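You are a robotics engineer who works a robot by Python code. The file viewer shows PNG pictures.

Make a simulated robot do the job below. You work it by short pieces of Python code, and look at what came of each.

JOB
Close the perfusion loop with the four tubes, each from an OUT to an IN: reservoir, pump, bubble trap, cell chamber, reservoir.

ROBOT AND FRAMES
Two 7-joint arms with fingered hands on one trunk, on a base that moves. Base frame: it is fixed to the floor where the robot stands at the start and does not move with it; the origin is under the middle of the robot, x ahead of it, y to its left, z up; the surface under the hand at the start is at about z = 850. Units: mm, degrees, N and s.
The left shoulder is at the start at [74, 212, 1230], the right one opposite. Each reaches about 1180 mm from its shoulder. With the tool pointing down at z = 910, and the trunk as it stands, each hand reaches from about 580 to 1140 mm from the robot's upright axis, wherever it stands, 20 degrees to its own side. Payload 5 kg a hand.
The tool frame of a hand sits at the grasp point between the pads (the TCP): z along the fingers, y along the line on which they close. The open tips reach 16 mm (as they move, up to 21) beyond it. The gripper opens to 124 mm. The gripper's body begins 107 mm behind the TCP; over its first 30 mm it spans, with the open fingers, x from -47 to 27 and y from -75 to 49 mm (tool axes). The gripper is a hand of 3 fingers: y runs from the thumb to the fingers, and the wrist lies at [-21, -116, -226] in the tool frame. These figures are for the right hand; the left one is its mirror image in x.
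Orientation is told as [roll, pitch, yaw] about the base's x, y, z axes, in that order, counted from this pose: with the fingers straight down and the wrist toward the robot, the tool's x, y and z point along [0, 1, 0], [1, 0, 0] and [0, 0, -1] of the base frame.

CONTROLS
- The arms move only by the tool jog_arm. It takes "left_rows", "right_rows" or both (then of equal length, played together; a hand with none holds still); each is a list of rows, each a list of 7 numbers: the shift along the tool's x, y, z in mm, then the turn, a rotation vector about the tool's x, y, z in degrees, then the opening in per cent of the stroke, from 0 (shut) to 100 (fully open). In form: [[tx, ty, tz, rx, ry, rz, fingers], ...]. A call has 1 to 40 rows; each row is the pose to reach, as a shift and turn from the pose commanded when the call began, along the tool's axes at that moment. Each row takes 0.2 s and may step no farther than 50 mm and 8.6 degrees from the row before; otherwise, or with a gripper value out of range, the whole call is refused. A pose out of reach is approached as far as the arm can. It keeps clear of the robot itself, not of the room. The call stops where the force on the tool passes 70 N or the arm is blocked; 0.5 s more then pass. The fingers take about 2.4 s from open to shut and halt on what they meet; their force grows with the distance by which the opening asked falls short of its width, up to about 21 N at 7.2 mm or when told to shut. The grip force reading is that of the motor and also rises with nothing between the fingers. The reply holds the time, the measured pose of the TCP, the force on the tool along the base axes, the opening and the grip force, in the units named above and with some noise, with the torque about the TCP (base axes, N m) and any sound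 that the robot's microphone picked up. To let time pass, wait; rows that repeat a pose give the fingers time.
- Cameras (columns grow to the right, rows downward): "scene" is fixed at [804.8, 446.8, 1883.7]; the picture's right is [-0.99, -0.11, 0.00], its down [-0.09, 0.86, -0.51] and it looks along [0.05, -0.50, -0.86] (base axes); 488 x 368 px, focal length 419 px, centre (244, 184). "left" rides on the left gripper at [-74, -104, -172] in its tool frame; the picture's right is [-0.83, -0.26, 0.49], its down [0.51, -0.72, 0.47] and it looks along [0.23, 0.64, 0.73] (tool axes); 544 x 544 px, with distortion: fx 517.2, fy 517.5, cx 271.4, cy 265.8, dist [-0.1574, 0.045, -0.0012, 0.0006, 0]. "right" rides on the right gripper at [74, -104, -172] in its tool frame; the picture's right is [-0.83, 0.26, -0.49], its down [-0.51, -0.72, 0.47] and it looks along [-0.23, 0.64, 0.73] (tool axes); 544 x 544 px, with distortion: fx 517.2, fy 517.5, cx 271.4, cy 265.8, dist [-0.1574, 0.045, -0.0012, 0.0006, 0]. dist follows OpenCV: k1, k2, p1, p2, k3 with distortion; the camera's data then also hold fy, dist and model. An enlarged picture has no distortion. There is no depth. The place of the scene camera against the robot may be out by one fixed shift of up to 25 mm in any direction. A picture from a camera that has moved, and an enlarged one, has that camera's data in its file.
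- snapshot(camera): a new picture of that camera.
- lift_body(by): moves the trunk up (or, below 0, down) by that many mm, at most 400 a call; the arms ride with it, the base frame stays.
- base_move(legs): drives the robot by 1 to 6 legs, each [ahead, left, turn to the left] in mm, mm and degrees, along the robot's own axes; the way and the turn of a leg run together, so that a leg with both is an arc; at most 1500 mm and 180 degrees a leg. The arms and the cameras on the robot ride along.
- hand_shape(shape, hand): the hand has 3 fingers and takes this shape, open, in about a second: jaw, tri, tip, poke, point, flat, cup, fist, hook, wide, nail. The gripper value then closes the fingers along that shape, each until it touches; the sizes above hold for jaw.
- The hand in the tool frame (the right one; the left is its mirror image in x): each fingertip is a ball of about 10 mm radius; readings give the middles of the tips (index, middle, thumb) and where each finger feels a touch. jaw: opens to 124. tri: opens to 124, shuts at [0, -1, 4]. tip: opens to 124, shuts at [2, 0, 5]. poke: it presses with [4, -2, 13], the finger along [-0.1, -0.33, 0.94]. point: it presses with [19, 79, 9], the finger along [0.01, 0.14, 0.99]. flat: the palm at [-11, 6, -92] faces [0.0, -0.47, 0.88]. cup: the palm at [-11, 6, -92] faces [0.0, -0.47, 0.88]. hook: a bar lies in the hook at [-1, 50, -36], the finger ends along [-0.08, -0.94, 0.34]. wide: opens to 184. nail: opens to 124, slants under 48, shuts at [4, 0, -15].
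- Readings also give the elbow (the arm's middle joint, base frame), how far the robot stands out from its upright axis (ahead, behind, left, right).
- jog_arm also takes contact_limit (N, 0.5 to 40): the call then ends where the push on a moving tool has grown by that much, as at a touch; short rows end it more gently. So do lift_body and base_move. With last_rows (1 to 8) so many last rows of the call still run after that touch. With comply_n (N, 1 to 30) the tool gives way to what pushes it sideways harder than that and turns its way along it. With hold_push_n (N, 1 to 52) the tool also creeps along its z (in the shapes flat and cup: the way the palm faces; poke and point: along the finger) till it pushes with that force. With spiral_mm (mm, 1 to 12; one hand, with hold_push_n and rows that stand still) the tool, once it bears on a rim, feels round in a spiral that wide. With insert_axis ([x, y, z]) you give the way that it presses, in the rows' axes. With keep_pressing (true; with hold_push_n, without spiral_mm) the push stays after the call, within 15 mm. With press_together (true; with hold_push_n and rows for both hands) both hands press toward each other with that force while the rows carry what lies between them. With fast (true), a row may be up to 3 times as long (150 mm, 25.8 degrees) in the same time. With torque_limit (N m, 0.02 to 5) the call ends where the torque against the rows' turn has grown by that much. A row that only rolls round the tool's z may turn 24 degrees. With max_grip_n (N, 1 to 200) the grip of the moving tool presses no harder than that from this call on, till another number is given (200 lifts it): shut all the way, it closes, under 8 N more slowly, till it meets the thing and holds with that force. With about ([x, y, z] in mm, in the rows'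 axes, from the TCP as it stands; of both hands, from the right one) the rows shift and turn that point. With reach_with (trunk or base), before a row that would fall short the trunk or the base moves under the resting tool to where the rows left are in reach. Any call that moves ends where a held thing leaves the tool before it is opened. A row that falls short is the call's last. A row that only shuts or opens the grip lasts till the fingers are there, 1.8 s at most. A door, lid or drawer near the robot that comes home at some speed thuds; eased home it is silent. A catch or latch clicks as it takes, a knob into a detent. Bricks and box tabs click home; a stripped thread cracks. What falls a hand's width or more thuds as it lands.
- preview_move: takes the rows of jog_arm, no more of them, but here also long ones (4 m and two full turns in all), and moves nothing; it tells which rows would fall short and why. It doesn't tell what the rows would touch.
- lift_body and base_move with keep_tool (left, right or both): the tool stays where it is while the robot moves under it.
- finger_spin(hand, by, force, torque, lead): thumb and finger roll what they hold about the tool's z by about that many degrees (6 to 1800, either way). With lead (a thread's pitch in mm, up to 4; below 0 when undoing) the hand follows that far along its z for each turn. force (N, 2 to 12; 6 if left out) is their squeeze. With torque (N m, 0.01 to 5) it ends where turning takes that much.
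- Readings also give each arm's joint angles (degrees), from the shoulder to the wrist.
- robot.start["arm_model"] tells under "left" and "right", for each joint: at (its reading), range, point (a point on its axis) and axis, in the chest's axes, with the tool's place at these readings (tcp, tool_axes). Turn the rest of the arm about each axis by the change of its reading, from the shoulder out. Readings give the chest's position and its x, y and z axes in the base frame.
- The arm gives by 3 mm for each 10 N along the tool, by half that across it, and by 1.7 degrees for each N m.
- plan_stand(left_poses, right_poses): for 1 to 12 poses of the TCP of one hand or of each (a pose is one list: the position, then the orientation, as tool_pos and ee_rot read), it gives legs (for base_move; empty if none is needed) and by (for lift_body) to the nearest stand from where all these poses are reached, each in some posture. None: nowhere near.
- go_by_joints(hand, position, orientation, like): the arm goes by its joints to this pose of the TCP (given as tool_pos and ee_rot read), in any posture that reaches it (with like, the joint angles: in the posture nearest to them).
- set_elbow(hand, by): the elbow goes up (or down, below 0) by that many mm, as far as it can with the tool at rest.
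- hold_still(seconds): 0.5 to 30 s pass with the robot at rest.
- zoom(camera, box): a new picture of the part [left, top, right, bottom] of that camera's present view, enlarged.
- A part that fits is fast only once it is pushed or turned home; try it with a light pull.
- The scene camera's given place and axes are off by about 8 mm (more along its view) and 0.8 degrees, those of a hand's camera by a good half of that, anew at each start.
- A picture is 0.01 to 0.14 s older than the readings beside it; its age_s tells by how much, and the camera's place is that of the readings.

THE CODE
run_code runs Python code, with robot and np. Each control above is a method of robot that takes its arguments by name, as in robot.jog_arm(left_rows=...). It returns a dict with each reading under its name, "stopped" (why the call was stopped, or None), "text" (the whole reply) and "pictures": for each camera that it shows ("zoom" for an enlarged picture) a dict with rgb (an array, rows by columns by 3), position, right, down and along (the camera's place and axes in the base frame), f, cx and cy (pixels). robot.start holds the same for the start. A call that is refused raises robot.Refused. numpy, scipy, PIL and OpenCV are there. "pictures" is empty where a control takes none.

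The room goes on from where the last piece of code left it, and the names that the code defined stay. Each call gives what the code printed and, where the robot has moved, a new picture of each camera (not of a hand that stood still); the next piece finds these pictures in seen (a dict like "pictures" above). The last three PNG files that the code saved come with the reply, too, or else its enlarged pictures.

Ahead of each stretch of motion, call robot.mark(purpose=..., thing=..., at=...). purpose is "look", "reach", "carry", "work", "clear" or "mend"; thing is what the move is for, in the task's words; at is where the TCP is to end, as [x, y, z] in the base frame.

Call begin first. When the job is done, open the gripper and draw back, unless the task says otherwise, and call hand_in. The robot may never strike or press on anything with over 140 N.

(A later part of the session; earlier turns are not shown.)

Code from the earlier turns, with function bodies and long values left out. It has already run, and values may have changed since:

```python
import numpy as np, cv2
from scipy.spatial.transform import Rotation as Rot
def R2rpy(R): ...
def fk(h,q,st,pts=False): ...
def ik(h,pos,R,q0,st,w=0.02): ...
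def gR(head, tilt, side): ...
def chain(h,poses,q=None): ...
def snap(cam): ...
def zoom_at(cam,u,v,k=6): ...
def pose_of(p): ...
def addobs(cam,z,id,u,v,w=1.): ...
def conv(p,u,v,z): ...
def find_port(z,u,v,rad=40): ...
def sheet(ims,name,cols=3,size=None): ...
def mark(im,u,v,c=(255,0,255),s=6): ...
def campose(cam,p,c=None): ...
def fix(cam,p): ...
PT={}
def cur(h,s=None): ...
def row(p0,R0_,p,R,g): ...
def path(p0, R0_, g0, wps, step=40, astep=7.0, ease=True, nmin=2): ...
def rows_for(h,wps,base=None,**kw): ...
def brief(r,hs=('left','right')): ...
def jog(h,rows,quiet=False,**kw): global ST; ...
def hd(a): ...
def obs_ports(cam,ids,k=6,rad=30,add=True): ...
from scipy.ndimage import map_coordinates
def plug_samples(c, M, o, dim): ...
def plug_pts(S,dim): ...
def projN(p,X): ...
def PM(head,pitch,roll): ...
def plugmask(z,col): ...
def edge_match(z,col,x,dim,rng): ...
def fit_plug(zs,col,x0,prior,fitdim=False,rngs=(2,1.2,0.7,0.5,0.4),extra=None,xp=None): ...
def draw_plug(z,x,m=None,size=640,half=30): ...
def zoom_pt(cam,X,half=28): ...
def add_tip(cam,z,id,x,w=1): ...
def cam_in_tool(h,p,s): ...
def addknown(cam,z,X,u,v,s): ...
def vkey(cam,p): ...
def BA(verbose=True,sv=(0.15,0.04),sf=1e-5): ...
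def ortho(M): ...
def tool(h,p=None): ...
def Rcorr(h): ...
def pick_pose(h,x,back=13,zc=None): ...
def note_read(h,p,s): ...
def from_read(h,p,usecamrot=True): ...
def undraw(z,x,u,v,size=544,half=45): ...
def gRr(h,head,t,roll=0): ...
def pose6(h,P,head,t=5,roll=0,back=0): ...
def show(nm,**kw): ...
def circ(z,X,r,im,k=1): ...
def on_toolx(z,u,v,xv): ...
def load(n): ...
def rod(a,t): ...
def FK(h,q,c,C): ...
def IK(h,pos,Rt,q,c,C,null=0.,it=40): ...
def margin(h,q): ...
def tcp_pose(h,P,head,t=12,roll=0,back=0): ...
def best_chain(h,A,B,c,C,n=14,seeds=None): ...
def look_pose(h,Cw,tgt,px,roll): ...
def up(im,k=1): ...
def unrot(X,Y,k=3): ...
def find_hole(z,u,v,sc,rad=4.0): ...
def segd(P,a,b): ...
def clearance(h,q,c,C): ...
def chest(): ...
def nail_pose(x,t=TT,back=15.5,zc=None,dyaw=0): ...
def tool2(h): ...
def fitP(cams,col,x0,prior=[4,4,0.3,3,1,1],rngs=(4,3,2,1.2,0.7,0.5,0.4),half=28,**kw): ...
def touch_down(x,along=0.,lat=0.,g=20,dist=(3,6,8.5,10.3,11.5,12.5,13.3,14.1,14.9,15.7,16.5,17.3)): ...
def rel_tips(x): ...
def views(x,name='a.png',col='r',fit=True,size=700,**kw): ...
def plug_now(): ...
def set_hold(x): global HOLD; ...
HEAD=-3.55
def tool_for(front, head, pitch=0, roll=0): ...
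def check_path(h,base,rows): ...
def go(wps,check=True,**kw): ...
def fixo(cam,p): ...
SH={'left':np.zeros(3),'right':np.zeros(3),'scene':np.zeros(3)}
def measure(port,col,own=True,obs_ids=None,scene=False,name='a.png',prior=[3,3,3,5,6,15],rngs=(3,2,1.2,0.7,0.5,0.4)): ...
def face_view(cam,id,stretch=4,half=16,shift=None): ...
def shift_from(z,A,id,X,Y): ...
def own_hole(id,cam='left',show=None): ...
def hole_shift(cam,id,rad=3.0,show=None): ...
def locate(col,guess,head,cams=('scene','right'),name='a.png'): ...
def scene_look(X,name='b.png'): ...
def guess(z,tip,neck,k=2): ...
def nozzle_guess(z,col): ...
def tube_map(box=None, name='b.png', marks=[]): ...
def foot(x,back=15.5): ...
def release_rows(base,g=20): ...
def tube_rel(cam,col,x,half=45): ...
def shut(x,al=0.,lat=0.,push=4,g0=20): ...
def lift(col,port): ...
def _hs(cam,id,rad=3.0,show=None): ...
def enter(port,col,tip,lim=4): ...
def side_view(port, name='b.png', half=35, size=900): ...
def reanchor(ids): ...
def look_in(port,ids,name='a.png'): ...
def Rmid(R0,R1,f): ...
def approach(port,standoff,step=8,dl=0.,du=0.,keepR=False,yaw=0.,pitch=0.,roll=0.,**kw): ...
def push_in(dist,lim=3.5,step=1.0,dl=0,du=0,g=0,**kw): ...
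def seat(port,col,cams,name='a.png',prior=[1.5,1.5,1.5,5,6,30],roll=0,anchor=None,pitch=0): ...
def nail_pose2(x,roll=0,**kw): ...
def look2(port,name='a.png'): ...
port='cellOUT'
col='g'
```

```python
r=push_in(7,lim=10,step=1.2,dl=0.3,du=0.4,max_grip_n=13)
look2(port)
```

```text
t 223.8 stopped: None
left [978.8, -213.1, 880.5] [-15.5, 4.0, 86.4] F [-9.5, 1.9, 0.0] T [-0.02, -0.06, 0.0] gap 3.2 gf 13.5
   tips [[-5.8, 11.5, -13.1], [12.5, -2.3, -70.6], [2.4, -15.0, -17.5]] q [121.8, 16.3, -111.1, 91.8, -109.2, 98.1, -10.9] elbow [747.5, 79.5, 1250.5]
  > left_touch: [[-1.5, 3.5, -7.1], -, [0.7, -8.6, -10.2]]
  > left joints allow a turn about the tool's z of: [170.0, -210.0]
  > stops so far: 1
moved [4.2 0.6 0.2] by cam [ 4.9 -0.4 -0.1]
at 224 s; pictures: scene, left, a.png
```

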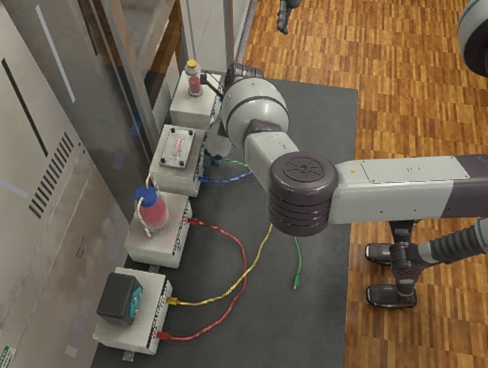

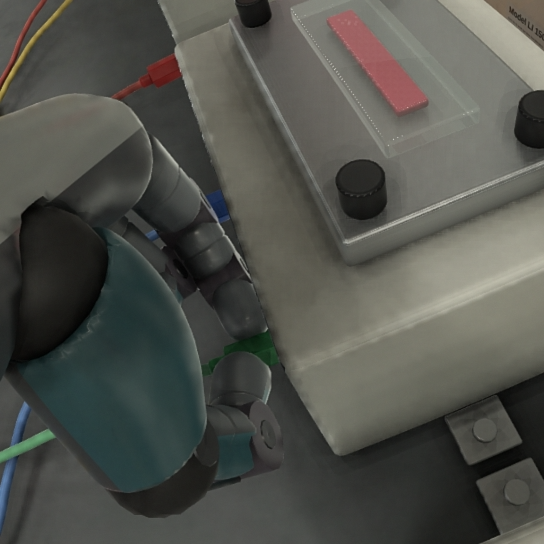

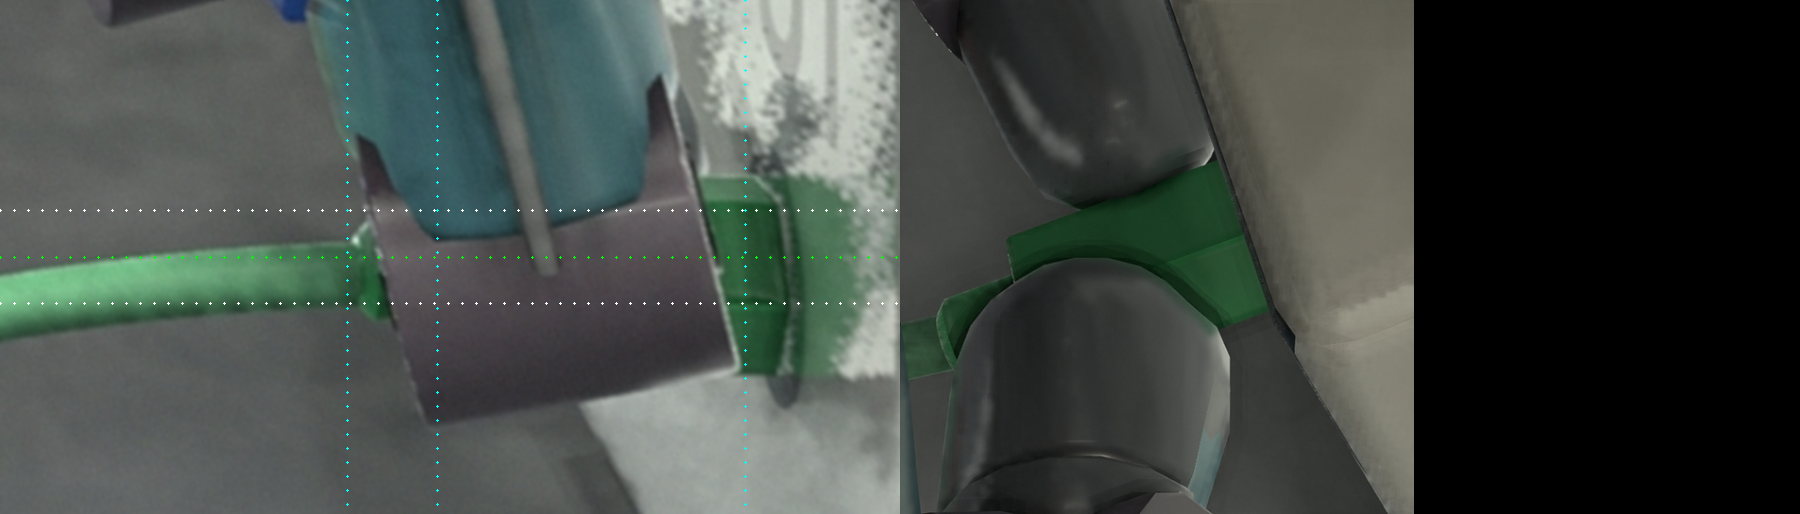

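```python
r=push_in(4.5,lim=7,step=1.0,max_grip_n=18)
look2(port)
```

```text
t 225.5 stopped: stopped in row 5 (left hand): the force on the tool changed by as much as was asked; the commanded pose now lies on the row's line, as far along as the tool got
left [981.4, -213.1, 882.5] [-15.6, 4.0, 86.5] F [-3.9, 2.2, -0.4] T [-0.01, -0.01, 0.1] gap 1.6 gf 17.9
   tips [[-7.5, 11.2, -13.5], [12.5, -2.3, -70.6], [3.3, -14.7, -17.4]] q [121.7, 16.2, -111.1, 91.6, -109.2, 98.2, -10.9] elbow [748.7, 80.7, 1250.0]
  > left_touch: [[-6.7, 3.6, -7.2], -, [2.5, -6.9, -9.8]]
  > left joints allow a turn about the tool's z of: [170.0, -210.0]
  > stops so far: 1
  > stopped in row 5 (left hand): the force on the tool changed by as much as was asked; the commanded pose now lies on the row's line, as far along as the tool got
moved [2.6 0.2 2. ] by cam [ 0.1 -0.6  1.6]
at 225 s; pictures: scene, a.png
```

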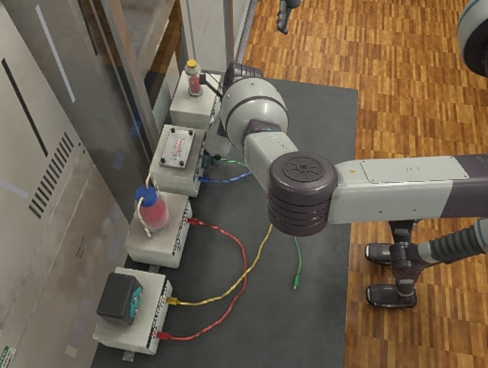

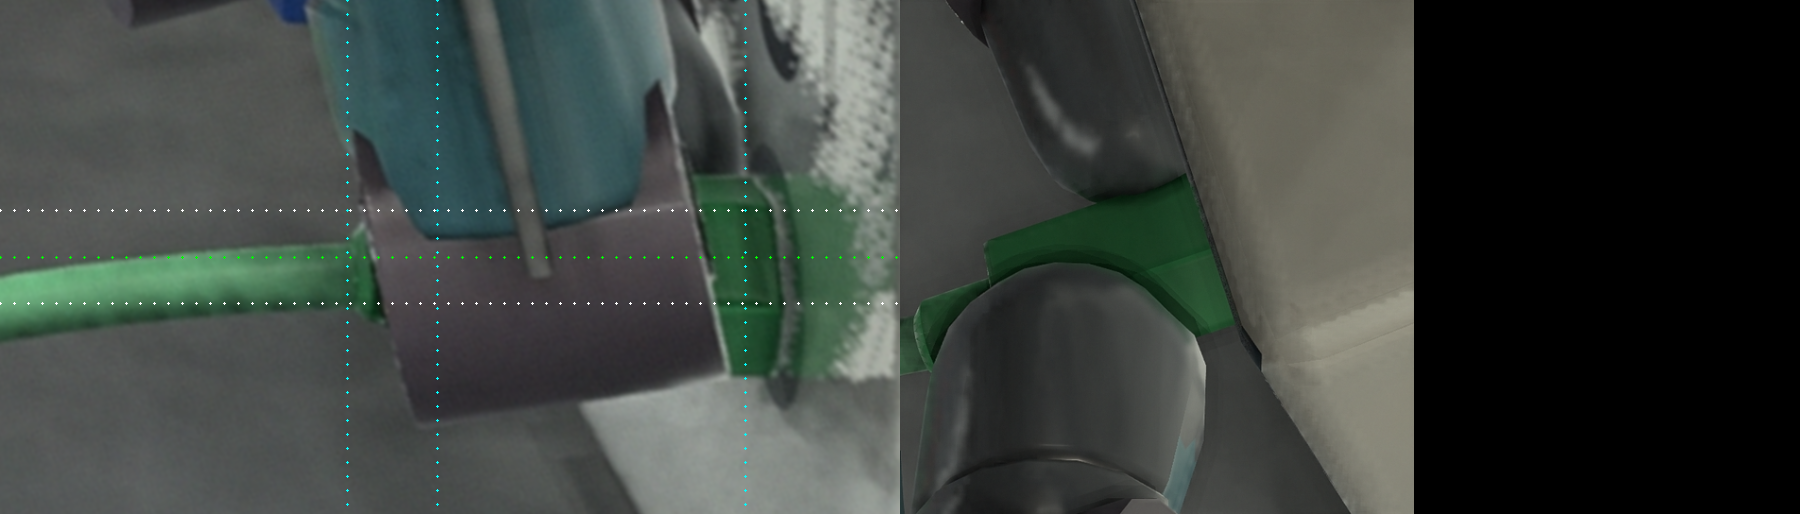

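```python
robot.mark(purpose='mend',thing='green tube plug out of cell chamber OUT',at=(PT[port]-30*hd(HEAD)+[0,0,-8]).tolist())
r=push_in(-2.0,lim=None,step=0.7,max_grip_n=6)
r=push_in(-9,lim=None,step=1.5,max_grip_n=15)
look2(port)
```

```text
t 226.5 stopped: None
left [980.4, -213.5, 880.5] [-15.6, 4.0, 86.4] F [-1.3, 0.9, 1.2] T [-0.02, -0.07, 0.0] gap 3.7 gf 3.1
   tips [[-6.4, 10.7, -14.0], [12.2, -3.1, -70.1], [1.2, -16.0, -16.8]] q [121.7, 16.3, -111.1, 91.8, -109.3, 98.1, -10.9] elbow [745.8, 83.0, 1253.1]
  > left_touch: [[-2.9, 4.6, -8.3], -, [0.7, -7.6, -10.6]]
  > left joints allow a turn about the tool's z of: [170.0, -210.0]
  > stops so far: 1
moved [-1.  -0.5 -2. ] by cam [-1.8 -0.  -0.8]
t 228.0 stopped: None
left [973.6, -212.7, 880.3] [-15.5, 4.2, 86.6] F [7.5, 1.5, -1.9] T [-0.02, 0.09, 0.02] gap 2.3 gf 15.1
   tips [[-7.1, 11.2, -12.9], [12.2, -3.1, -70.1], [0.6, -14.9, -17.6]] q [121.7, 16.6, -111.0, 93.0, -109.2, 98.5, -10.1] elbow [748.3, 83.6, 1250.5]
  > left_touch: [[-7.4, 3.7, -7.3], -, [-3.7, -9.6, -8.0]]
  > left joints allow a turn about the tool's z of: [170.0, -200.0]
  > stops so far: 1
moved [-6.8  0.4 -0.2] by cam [-6.7  0.4 -0.4]
at 228 s; pictures: scene, left, a.png
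```

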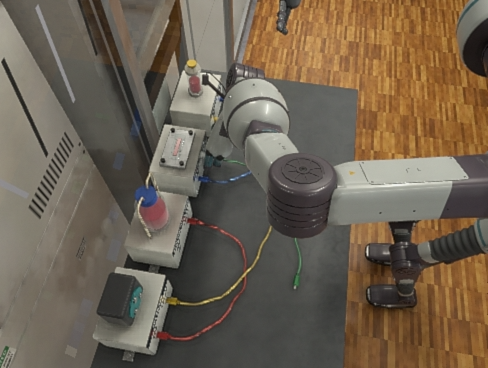

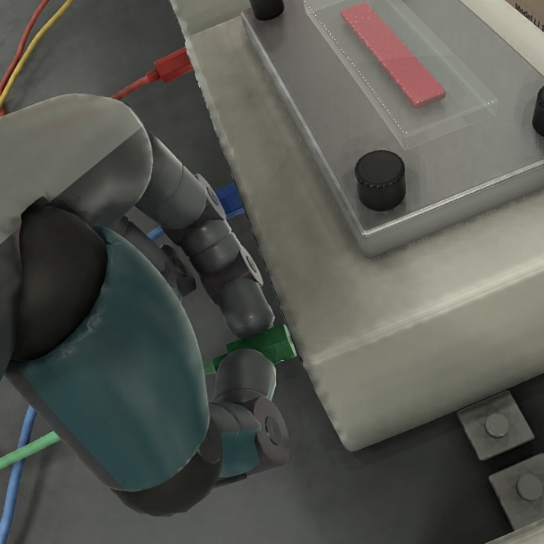

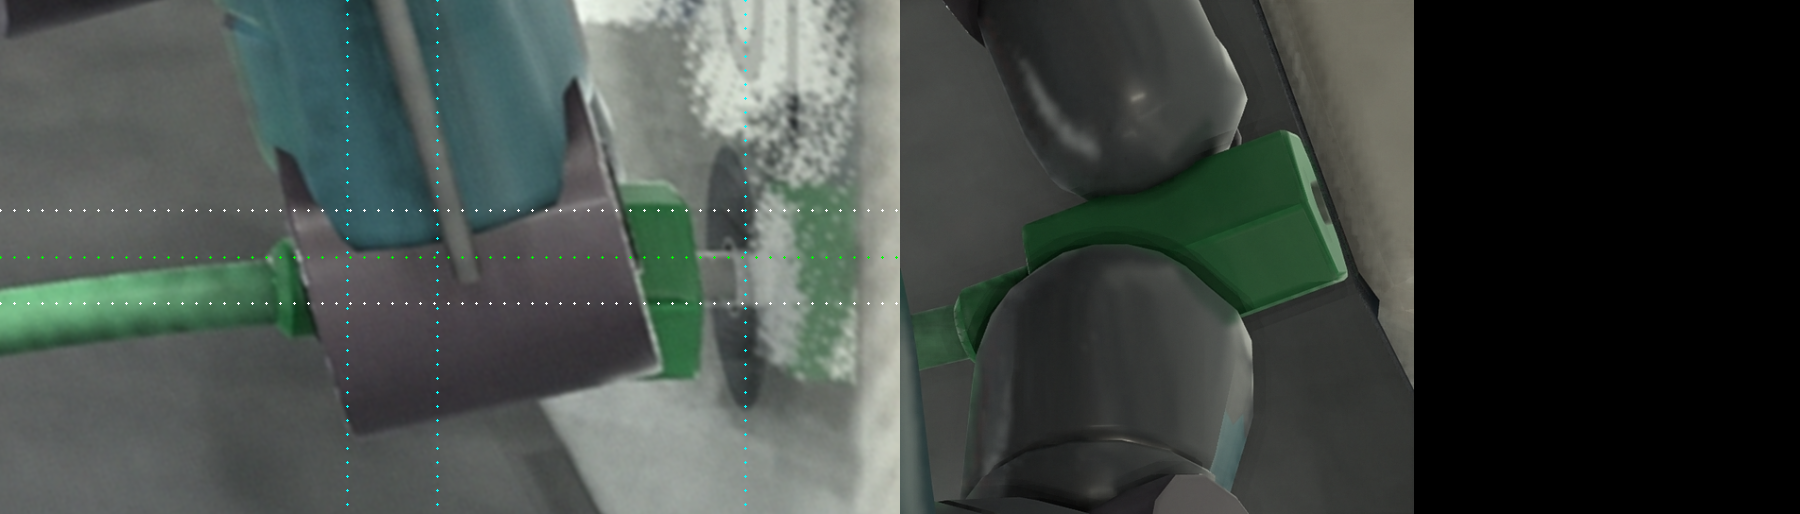

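```python
r=push_in(-6,lim=None,step=1.5,dl=0.3)
look2(port)
```

```text
t 229.2 stopped: None
left [964.2, -213.5, 880.7] [-15.6, 4.1, 86.5] F [0.9, 0.5, -0.3] T [-0.01, -0.01, 0.0] gap 3.1 gf 6.5
   tips [[-7.2, 11.6, -14.1], [12.2, -2.9, -71.6], [0.0, -16.2, -17.1]] q [121.8, 17.0, -111.0, 94.4, -109.2, 98.9, -9.1] elbow [746.1, 89.1, 1250.6]
  > left_touch: [[-3.2, 3.7, -8.4], -, [-1.2, -8.0, -10.3]]
  > left joints allow a turn about the tool's z of: [170.0, -200.0]
  > heard: pop
  > stops so far: 1
moved [-9.3 -1.4  0.4] by cam [-8.1 -1.6  0.9]
at 229 s; pictures: scene, left, a.png
```

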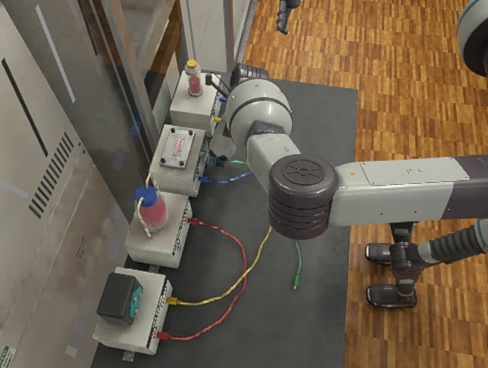

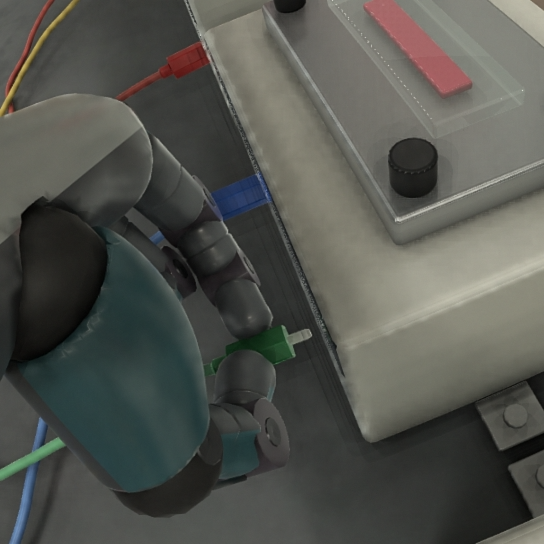

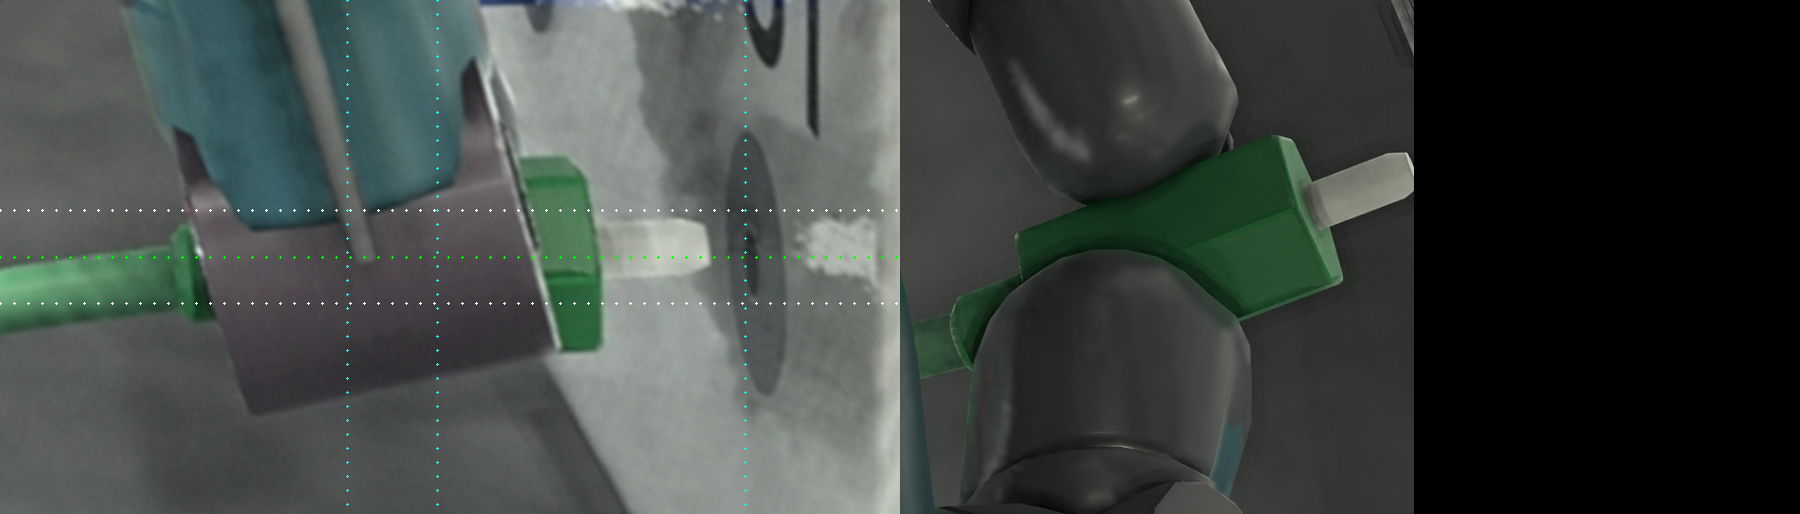

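```python
a_=np.radians(13); HOLD=(np.array([-18.3,-1.3,-3.8]),np.array([[-np.cos(a_),0,-np.sin(a_)],[0,1,0],[np.sin(a_),0,-np.cos(a_)]]))
# anchor my own camera on the seated blue plug next door, as the hole is seen edge-on
SH['left']=np.zeros(3)
zs_=zoom_pt('scene',PT[port]+[-8,0,0],30); zl=zoom_at('left',300,290,3)
sheet([cv2.resize(zs_['rgb'],(930,700),interpolation=cv2.INTER_CUBIC),cv2.resize(zl['rgb'],(700,700),interpolation=cv2.INTER_CUBIC)],'b.png',2)
x,tip=measure(port,col,own=False,obs_ids=['cellOUT'])
```

```text
obs shifts [([0.52, -0.43, -0.69], np.float64(2.5))]
tip (ahead,left,up) from hole [-4.06, -1.54, 1.17] yaw -3.0 pitch 4.7 roll -7.5 sd [0.05, 0.08, 0.11, 0.39, 0.63, 0.54] rm 0.58 [46, 16]
in tool: front [-16.99, -1.41, -3.25] t_eff 11.1 yaw -3.3
at 229 s; pictures: b.png, a.png
```

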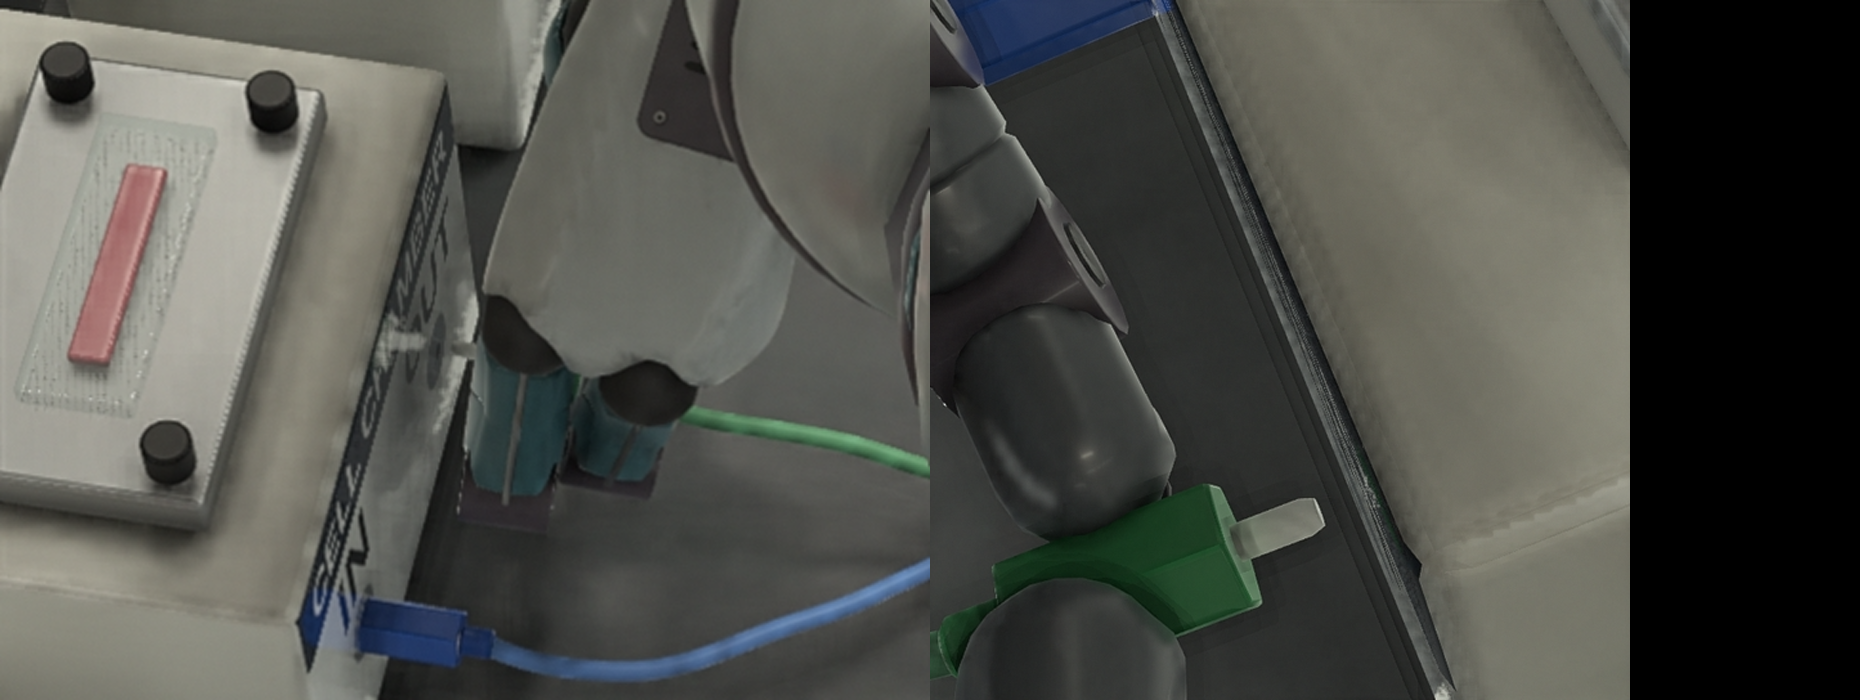

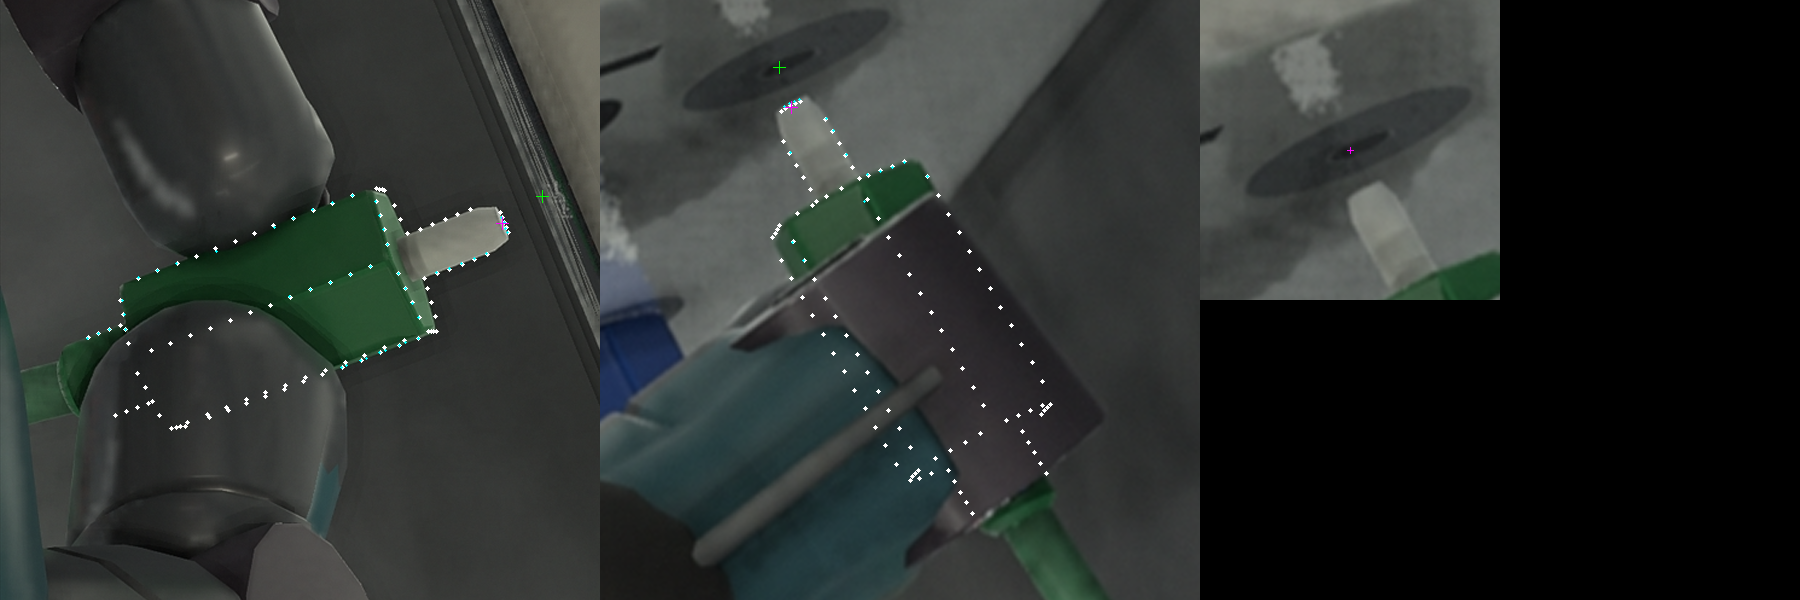

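```python
def axis_view(cam,port,half=14,size=840,n=4):
    F=PM(HEAD,0,0); acc=0
    for _ in range(n):
        z=fixo(cam,zoom_pt(cam,PT[port]-4*F[:,0],20)); ray=PT[port]-z['position']; ray/=np.linalg.norm(ray)
        v=np.cross(F[:,0],ray); v/=np.linalg.norm(v); v*=np.sign(v[2]) 
        k=size/(2*half); ss=np.arange(size)/k-half-4; hh=half-np.arange(size)/k
        S_,H_=np.meshgrid(ss,hh); P=PT[port]+S_.ravel()[:,None]*F[:,0]+H_.ravel()[:,None]*v; w=projN(z,P)
        acc=acc+np.stack([map_coordinates(z['rgb'][...,c].astype(float),[w[:,1],w[:,0]],order=3).reshape(S_.shape) for c in range(3)],-1)/n
    print(cam,'picture-up in (ahead,left,up):',(F.T@v).round(2),'px/mm',k)
    im=np.clip((acc-np.percentile(acc,1))/(np.percentile(acc,99.5)-np.percentile(acc,1))*255,0,255).astype(np.uint8).copy()
    for yy in range(0,size,30):
        for xx in range(0,size,30): cv2.circle(im,(xx,yy),1,(0,255,0),-1)
    return im
sheet([axis_view('scene',port),axis_view('right',port)],'a.png',2)
```

```text
scene picture-up in (ahead,left,up): [-0.  -0.8  0.5] px/mm 30.0
right picture-up in (ahead,left,up): [-0.   0.3  0.9] px/mm 30.0
at 229 s; pictures: a.png
```

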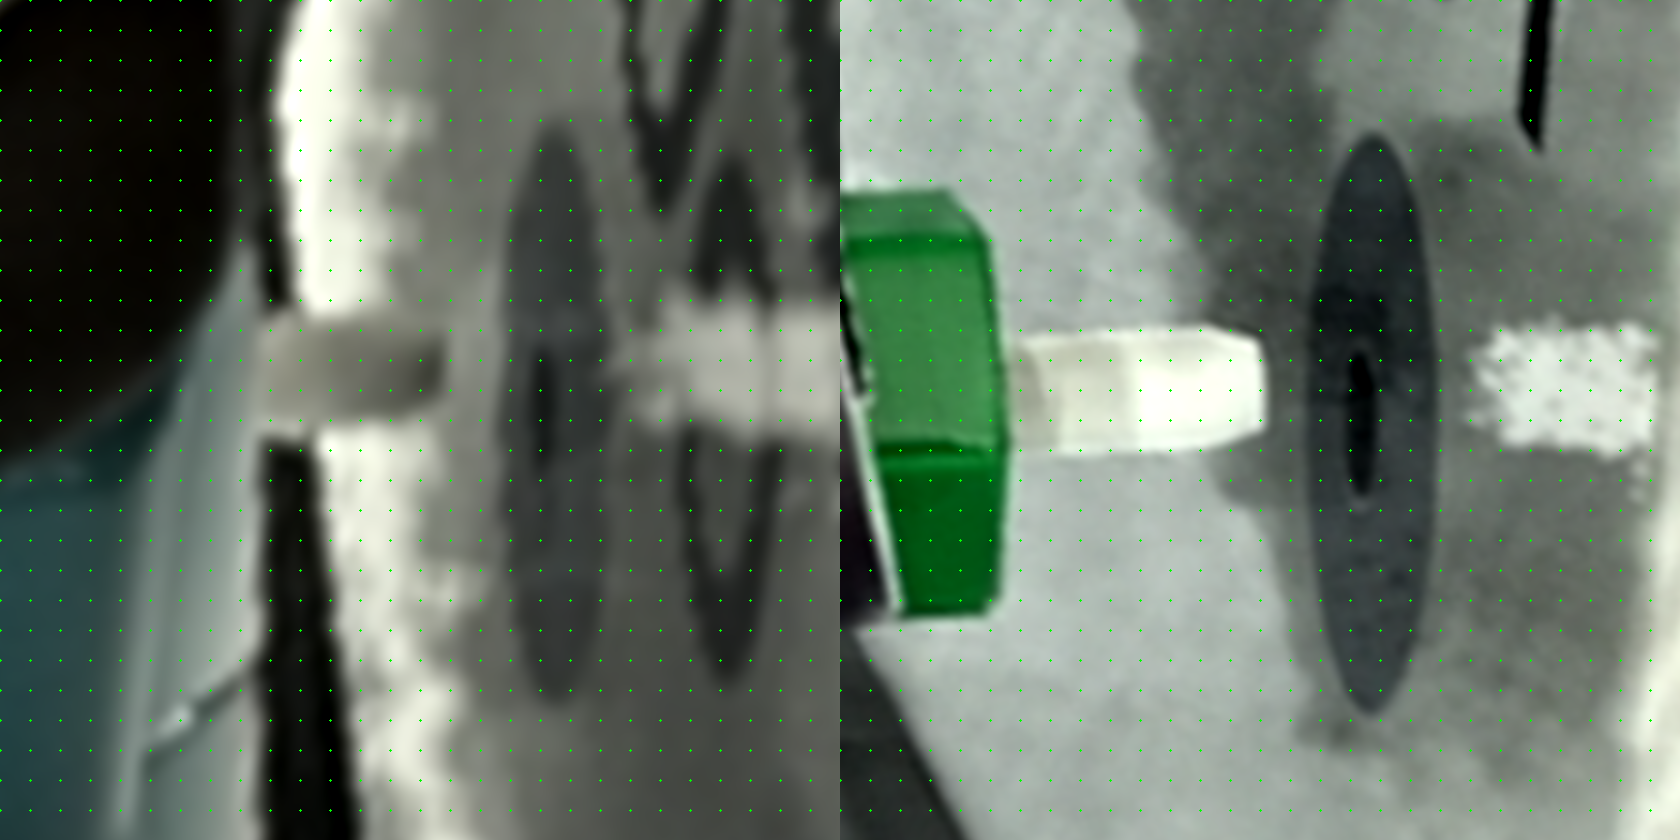

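```python
tp,tR=tool2('left'); F=PM(HEAD,0,0); tipw=tp+tR@(HOLD[0]+9*HOLD[1][:,0])
robot.mark(purpose='work',thing='green tube plug into cell chamber OUT',at=(tp+13*hd(HEAD)).tolist())
rows=[]
for d,f in [(0.4,0.35),(0.9,0.75),(1.6,1),(2.6,1)]+[(3.8+1.2*i,1) for i in range(7)]:
    Q=Rot.from_rotvec(np.radians(f*(2.3*F[:,2]+1.3*F[:,1]))).as_matrix()
    rows.append(row(tp,tR,tipw+F@[d,0.85*f,-1.6*f]+Q@(tp-tipw),Q@tR,0))
r=jog('left',rows,contact_limit=4,max_grip_n=10)
look2(port)
```

```text
t 231.8 stopped: stopped in row 10 (left hand): the force on the tool changed by as much as was asked; the commanded pose now lies on the row's line, as far along as the tool got
left [971.8, -213.3, 880.3] [-13.8, 4.3, 88.7] F [-1.0, 1.4, 0.1] T [-0.04, 0.01, 0.03] gap 2.6 gf 10.0
   tips [[-7.3, 9.9, -14.5], [11.8, -2.3, -71.7], [-0.3, -14.7, -15.5]] q [121.3, 16.3, -110.3, 91.5, -107.3, 99.5, -9.9] elbow [749.0, 85.0, 1244.9]
  > left_touch: [[-4.1, 3.9, -7.9], -, [-2.7, -8.6, -7.9]]
  > left joints allow a turn about the tool's z of: [170.0, -200.0]
  > stops so far: 1
  > stopped in row 10 (left hand): the force on the tool changed by as much as was asked; the commanded pose now lies on the row's line, as far along as the tool got
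at 232 s; pictures: scene, left, a.png
```

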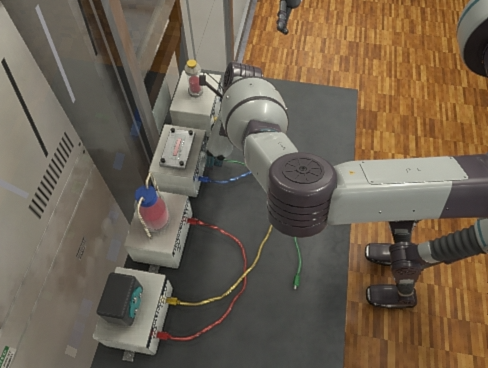

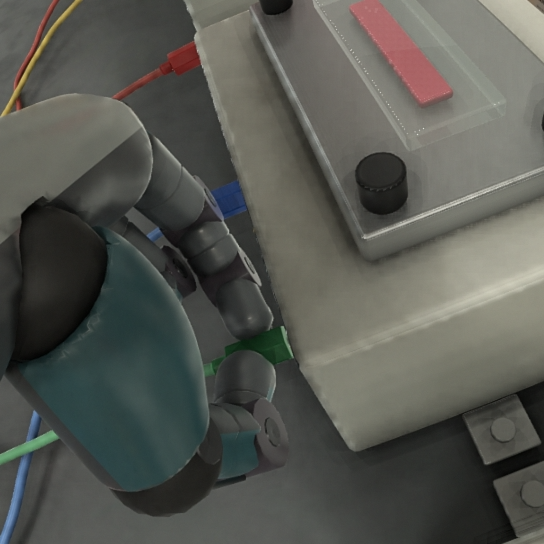

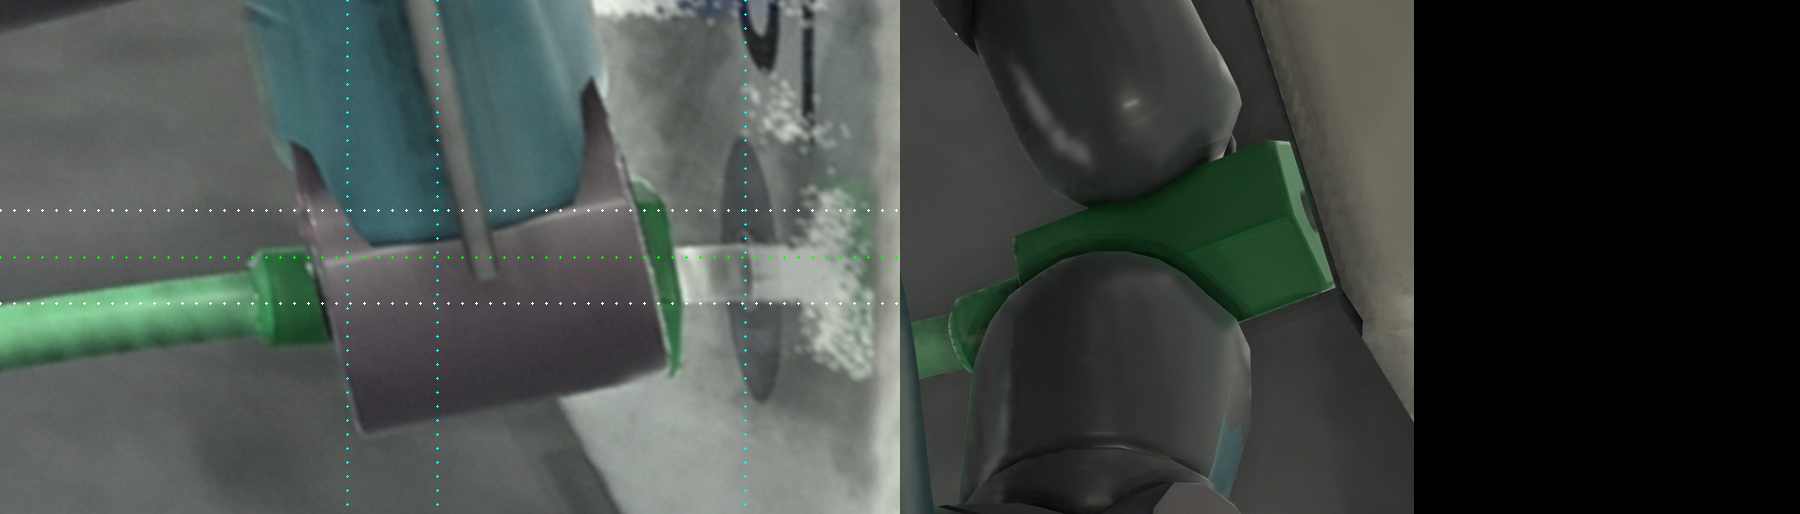

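```python
r=push_in(12.5,lim=14,step=1.3,du=1.5,dl=0.2,max_grip_n=16)
look2(port)
```

```text
t 234.2 stopped: None
left [981.0, -213.0, 881.3] [-13.9, 4.3, 88.6] F [-8.4, 1.1, 0.2] T [0.01, -0.06, 0.0] gap 1.9 gf 16.3
   tips [[-6.0, 10.1, -13.6], [11.8, -2.3, -71.7], [4.2, -14.7, -17.1]] q [121.2, 15.8, -110.2, 89.6, -107.3, 99.2, -11.4] elbow [746.6, 79.1, 1244.2]
  > left_touch: [[-3.4, 3.6, -8.2], -, [0.1, -7.9, -9.6]]
  > left joints allow a turn about the tool's z of: [170.0, -200.0]
  > heard: snap
  > stops so far: 1
moved [9.2 0.9 1. ] by cam [9.8 0.3 0.9]
at 234 s; pictures: scene, left, a.png
```

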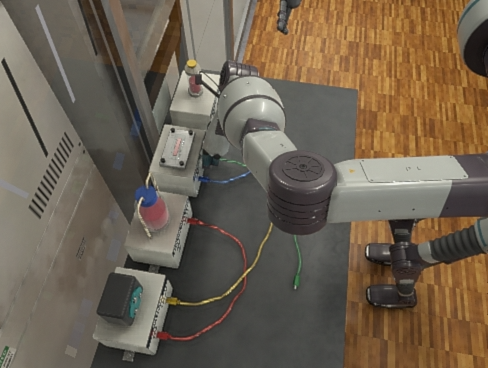

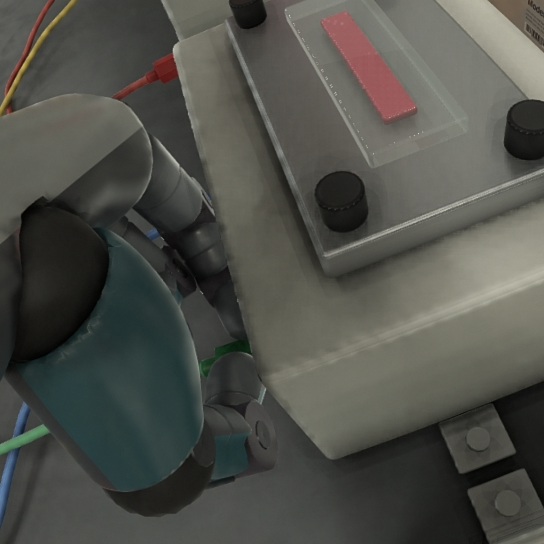

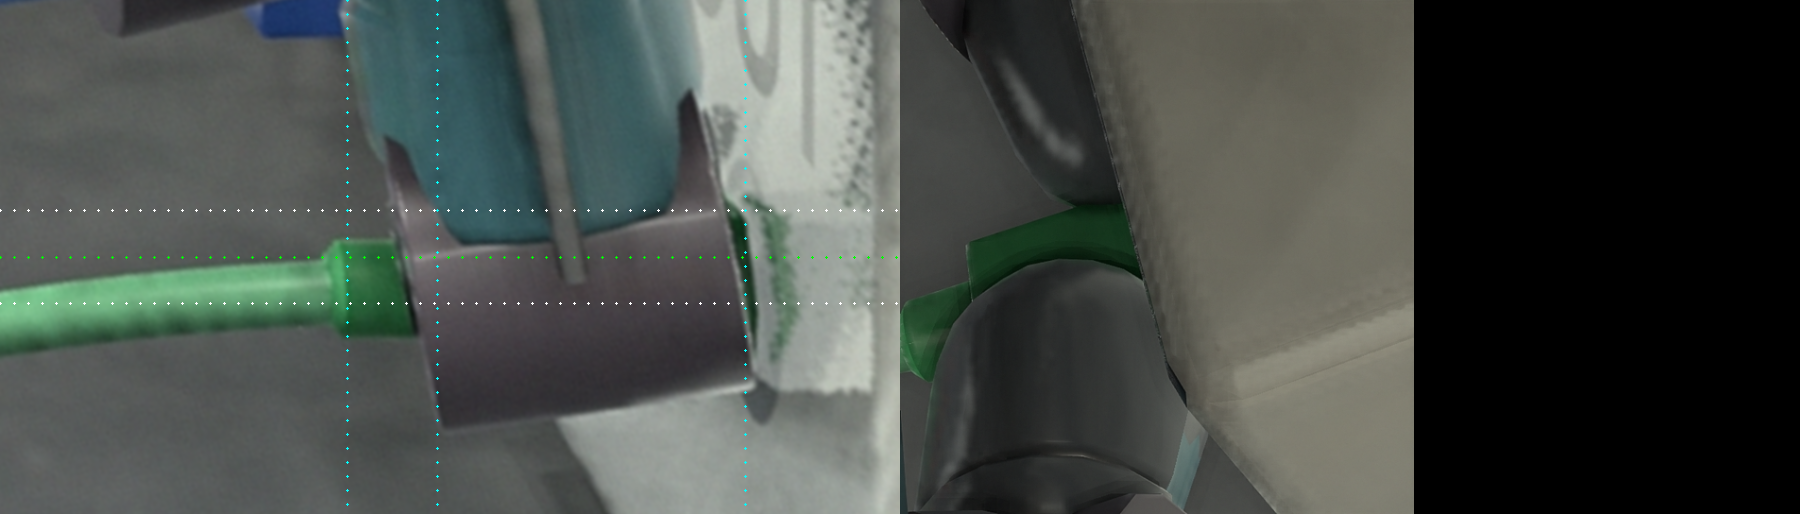

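```python
r=push_in(-7,lim=None,step=1.4,max_grip_n=10)
look2(port)
```

```text
t 235.7 stopped: None
left [978.6, -212.5, 881.8] [-13.9, 4.1, 88.7] F [0.3, -0.1, -0.4] T [0.0, 0.03, 0.01] gap 3.0 gf 4.8
   tips [[-6.7, 10.1, -14.2], [12.1, -4.0, -69.6], [0.4, -15.9, -16.0]] q [121.3, 16.0, -110.2, 90.4, -107.3, 99.4, -10.8] elbow [748.5, 80.0, 1246.6]
  > left_touch: [[-4.5, 2.7, -7.0], -, [-2.6, -9.7, -8.2]]
  > left joints allow a turn about the tool's z of: [170.0, -200.0]
  > stops so far: 1
moved [-2.4  0.4  0.5] by cam [-2.6  1.3  0.4]
at 236 s; pictures: scene, left, a.png
```

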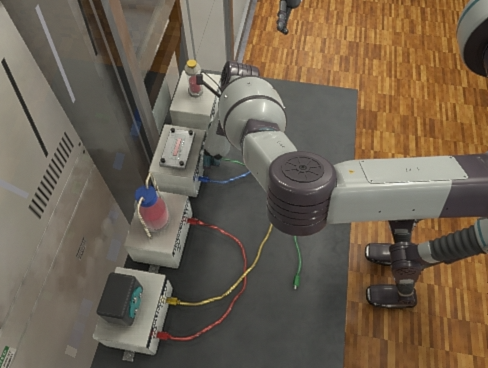

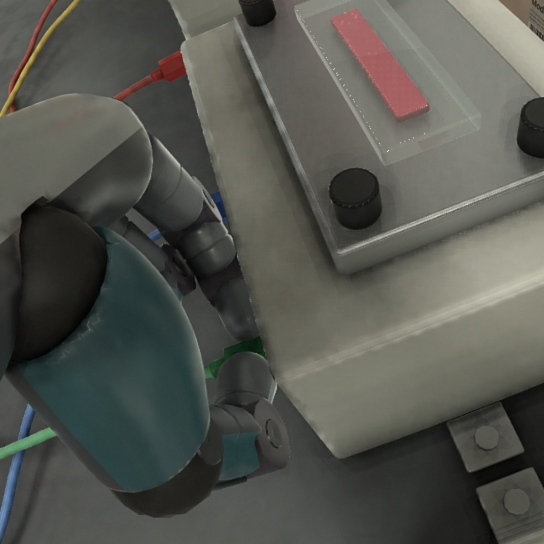

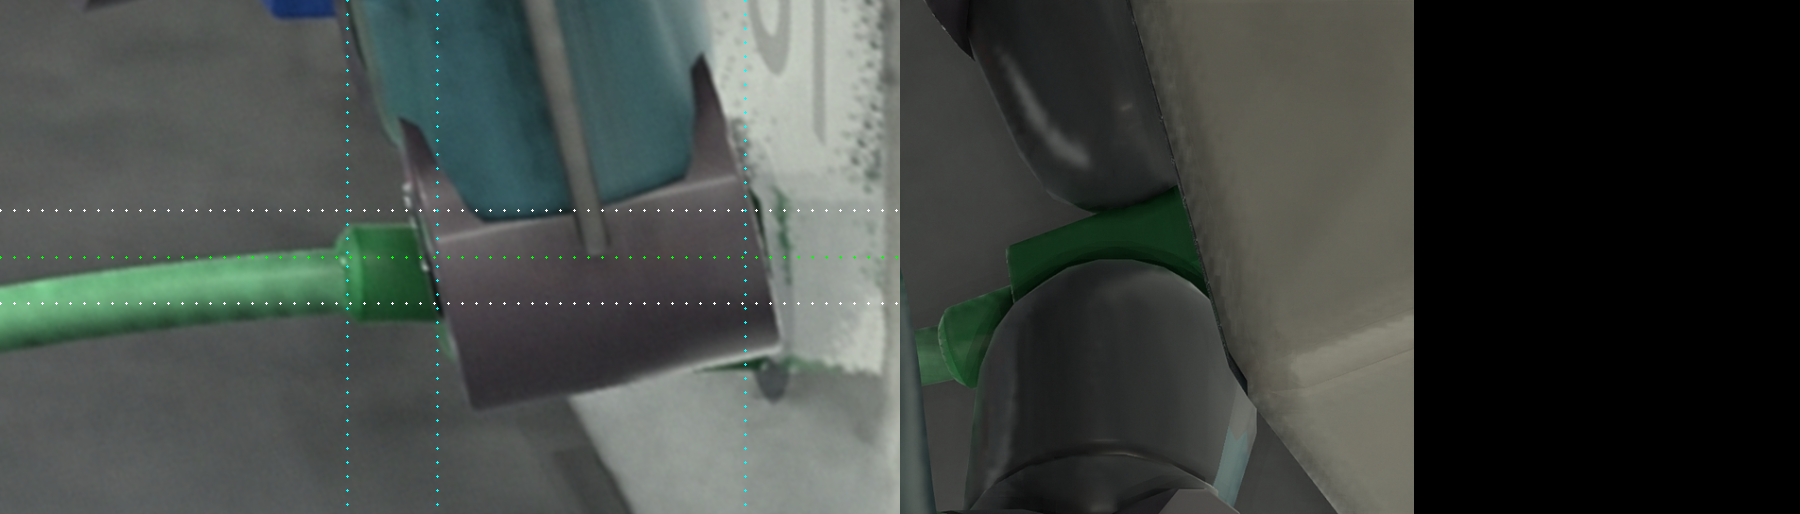

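```python
r=push_in(-2.4,lim=None,step=1.2)
look2(port)
```

```text
t 236.6 stopped: None
left [976.2, -212.7, 881.8] [-13.9, 4.1, 88.7] F [4.1, -0.9, 0.3] T [0.01, 0.04, -0.03] gap 3.1 gf 10.0
   tips [[-4.8, 10.0, -14.2], [12.1, -4.0, -69.6], [-1.2, -15.4, -15.3]] q [121.3, 16.1, -110.2, 90.8, -107.3, 99.5, -10.5] elbow [746.7, 82.4, 1246.7]
  > left_touch: [[-1.0, 2.9, -7.6], -, [-4.5, -9.5, -7.8]]
  > left joints allow a turn about the tool's z of: [170.0, -200.0]
  > stops so far: 1
moved [-2.4 -0.3  0. ] by cam [-1.2 -1.4  0.4]
at 237 s; pictures: scene, a.png
```

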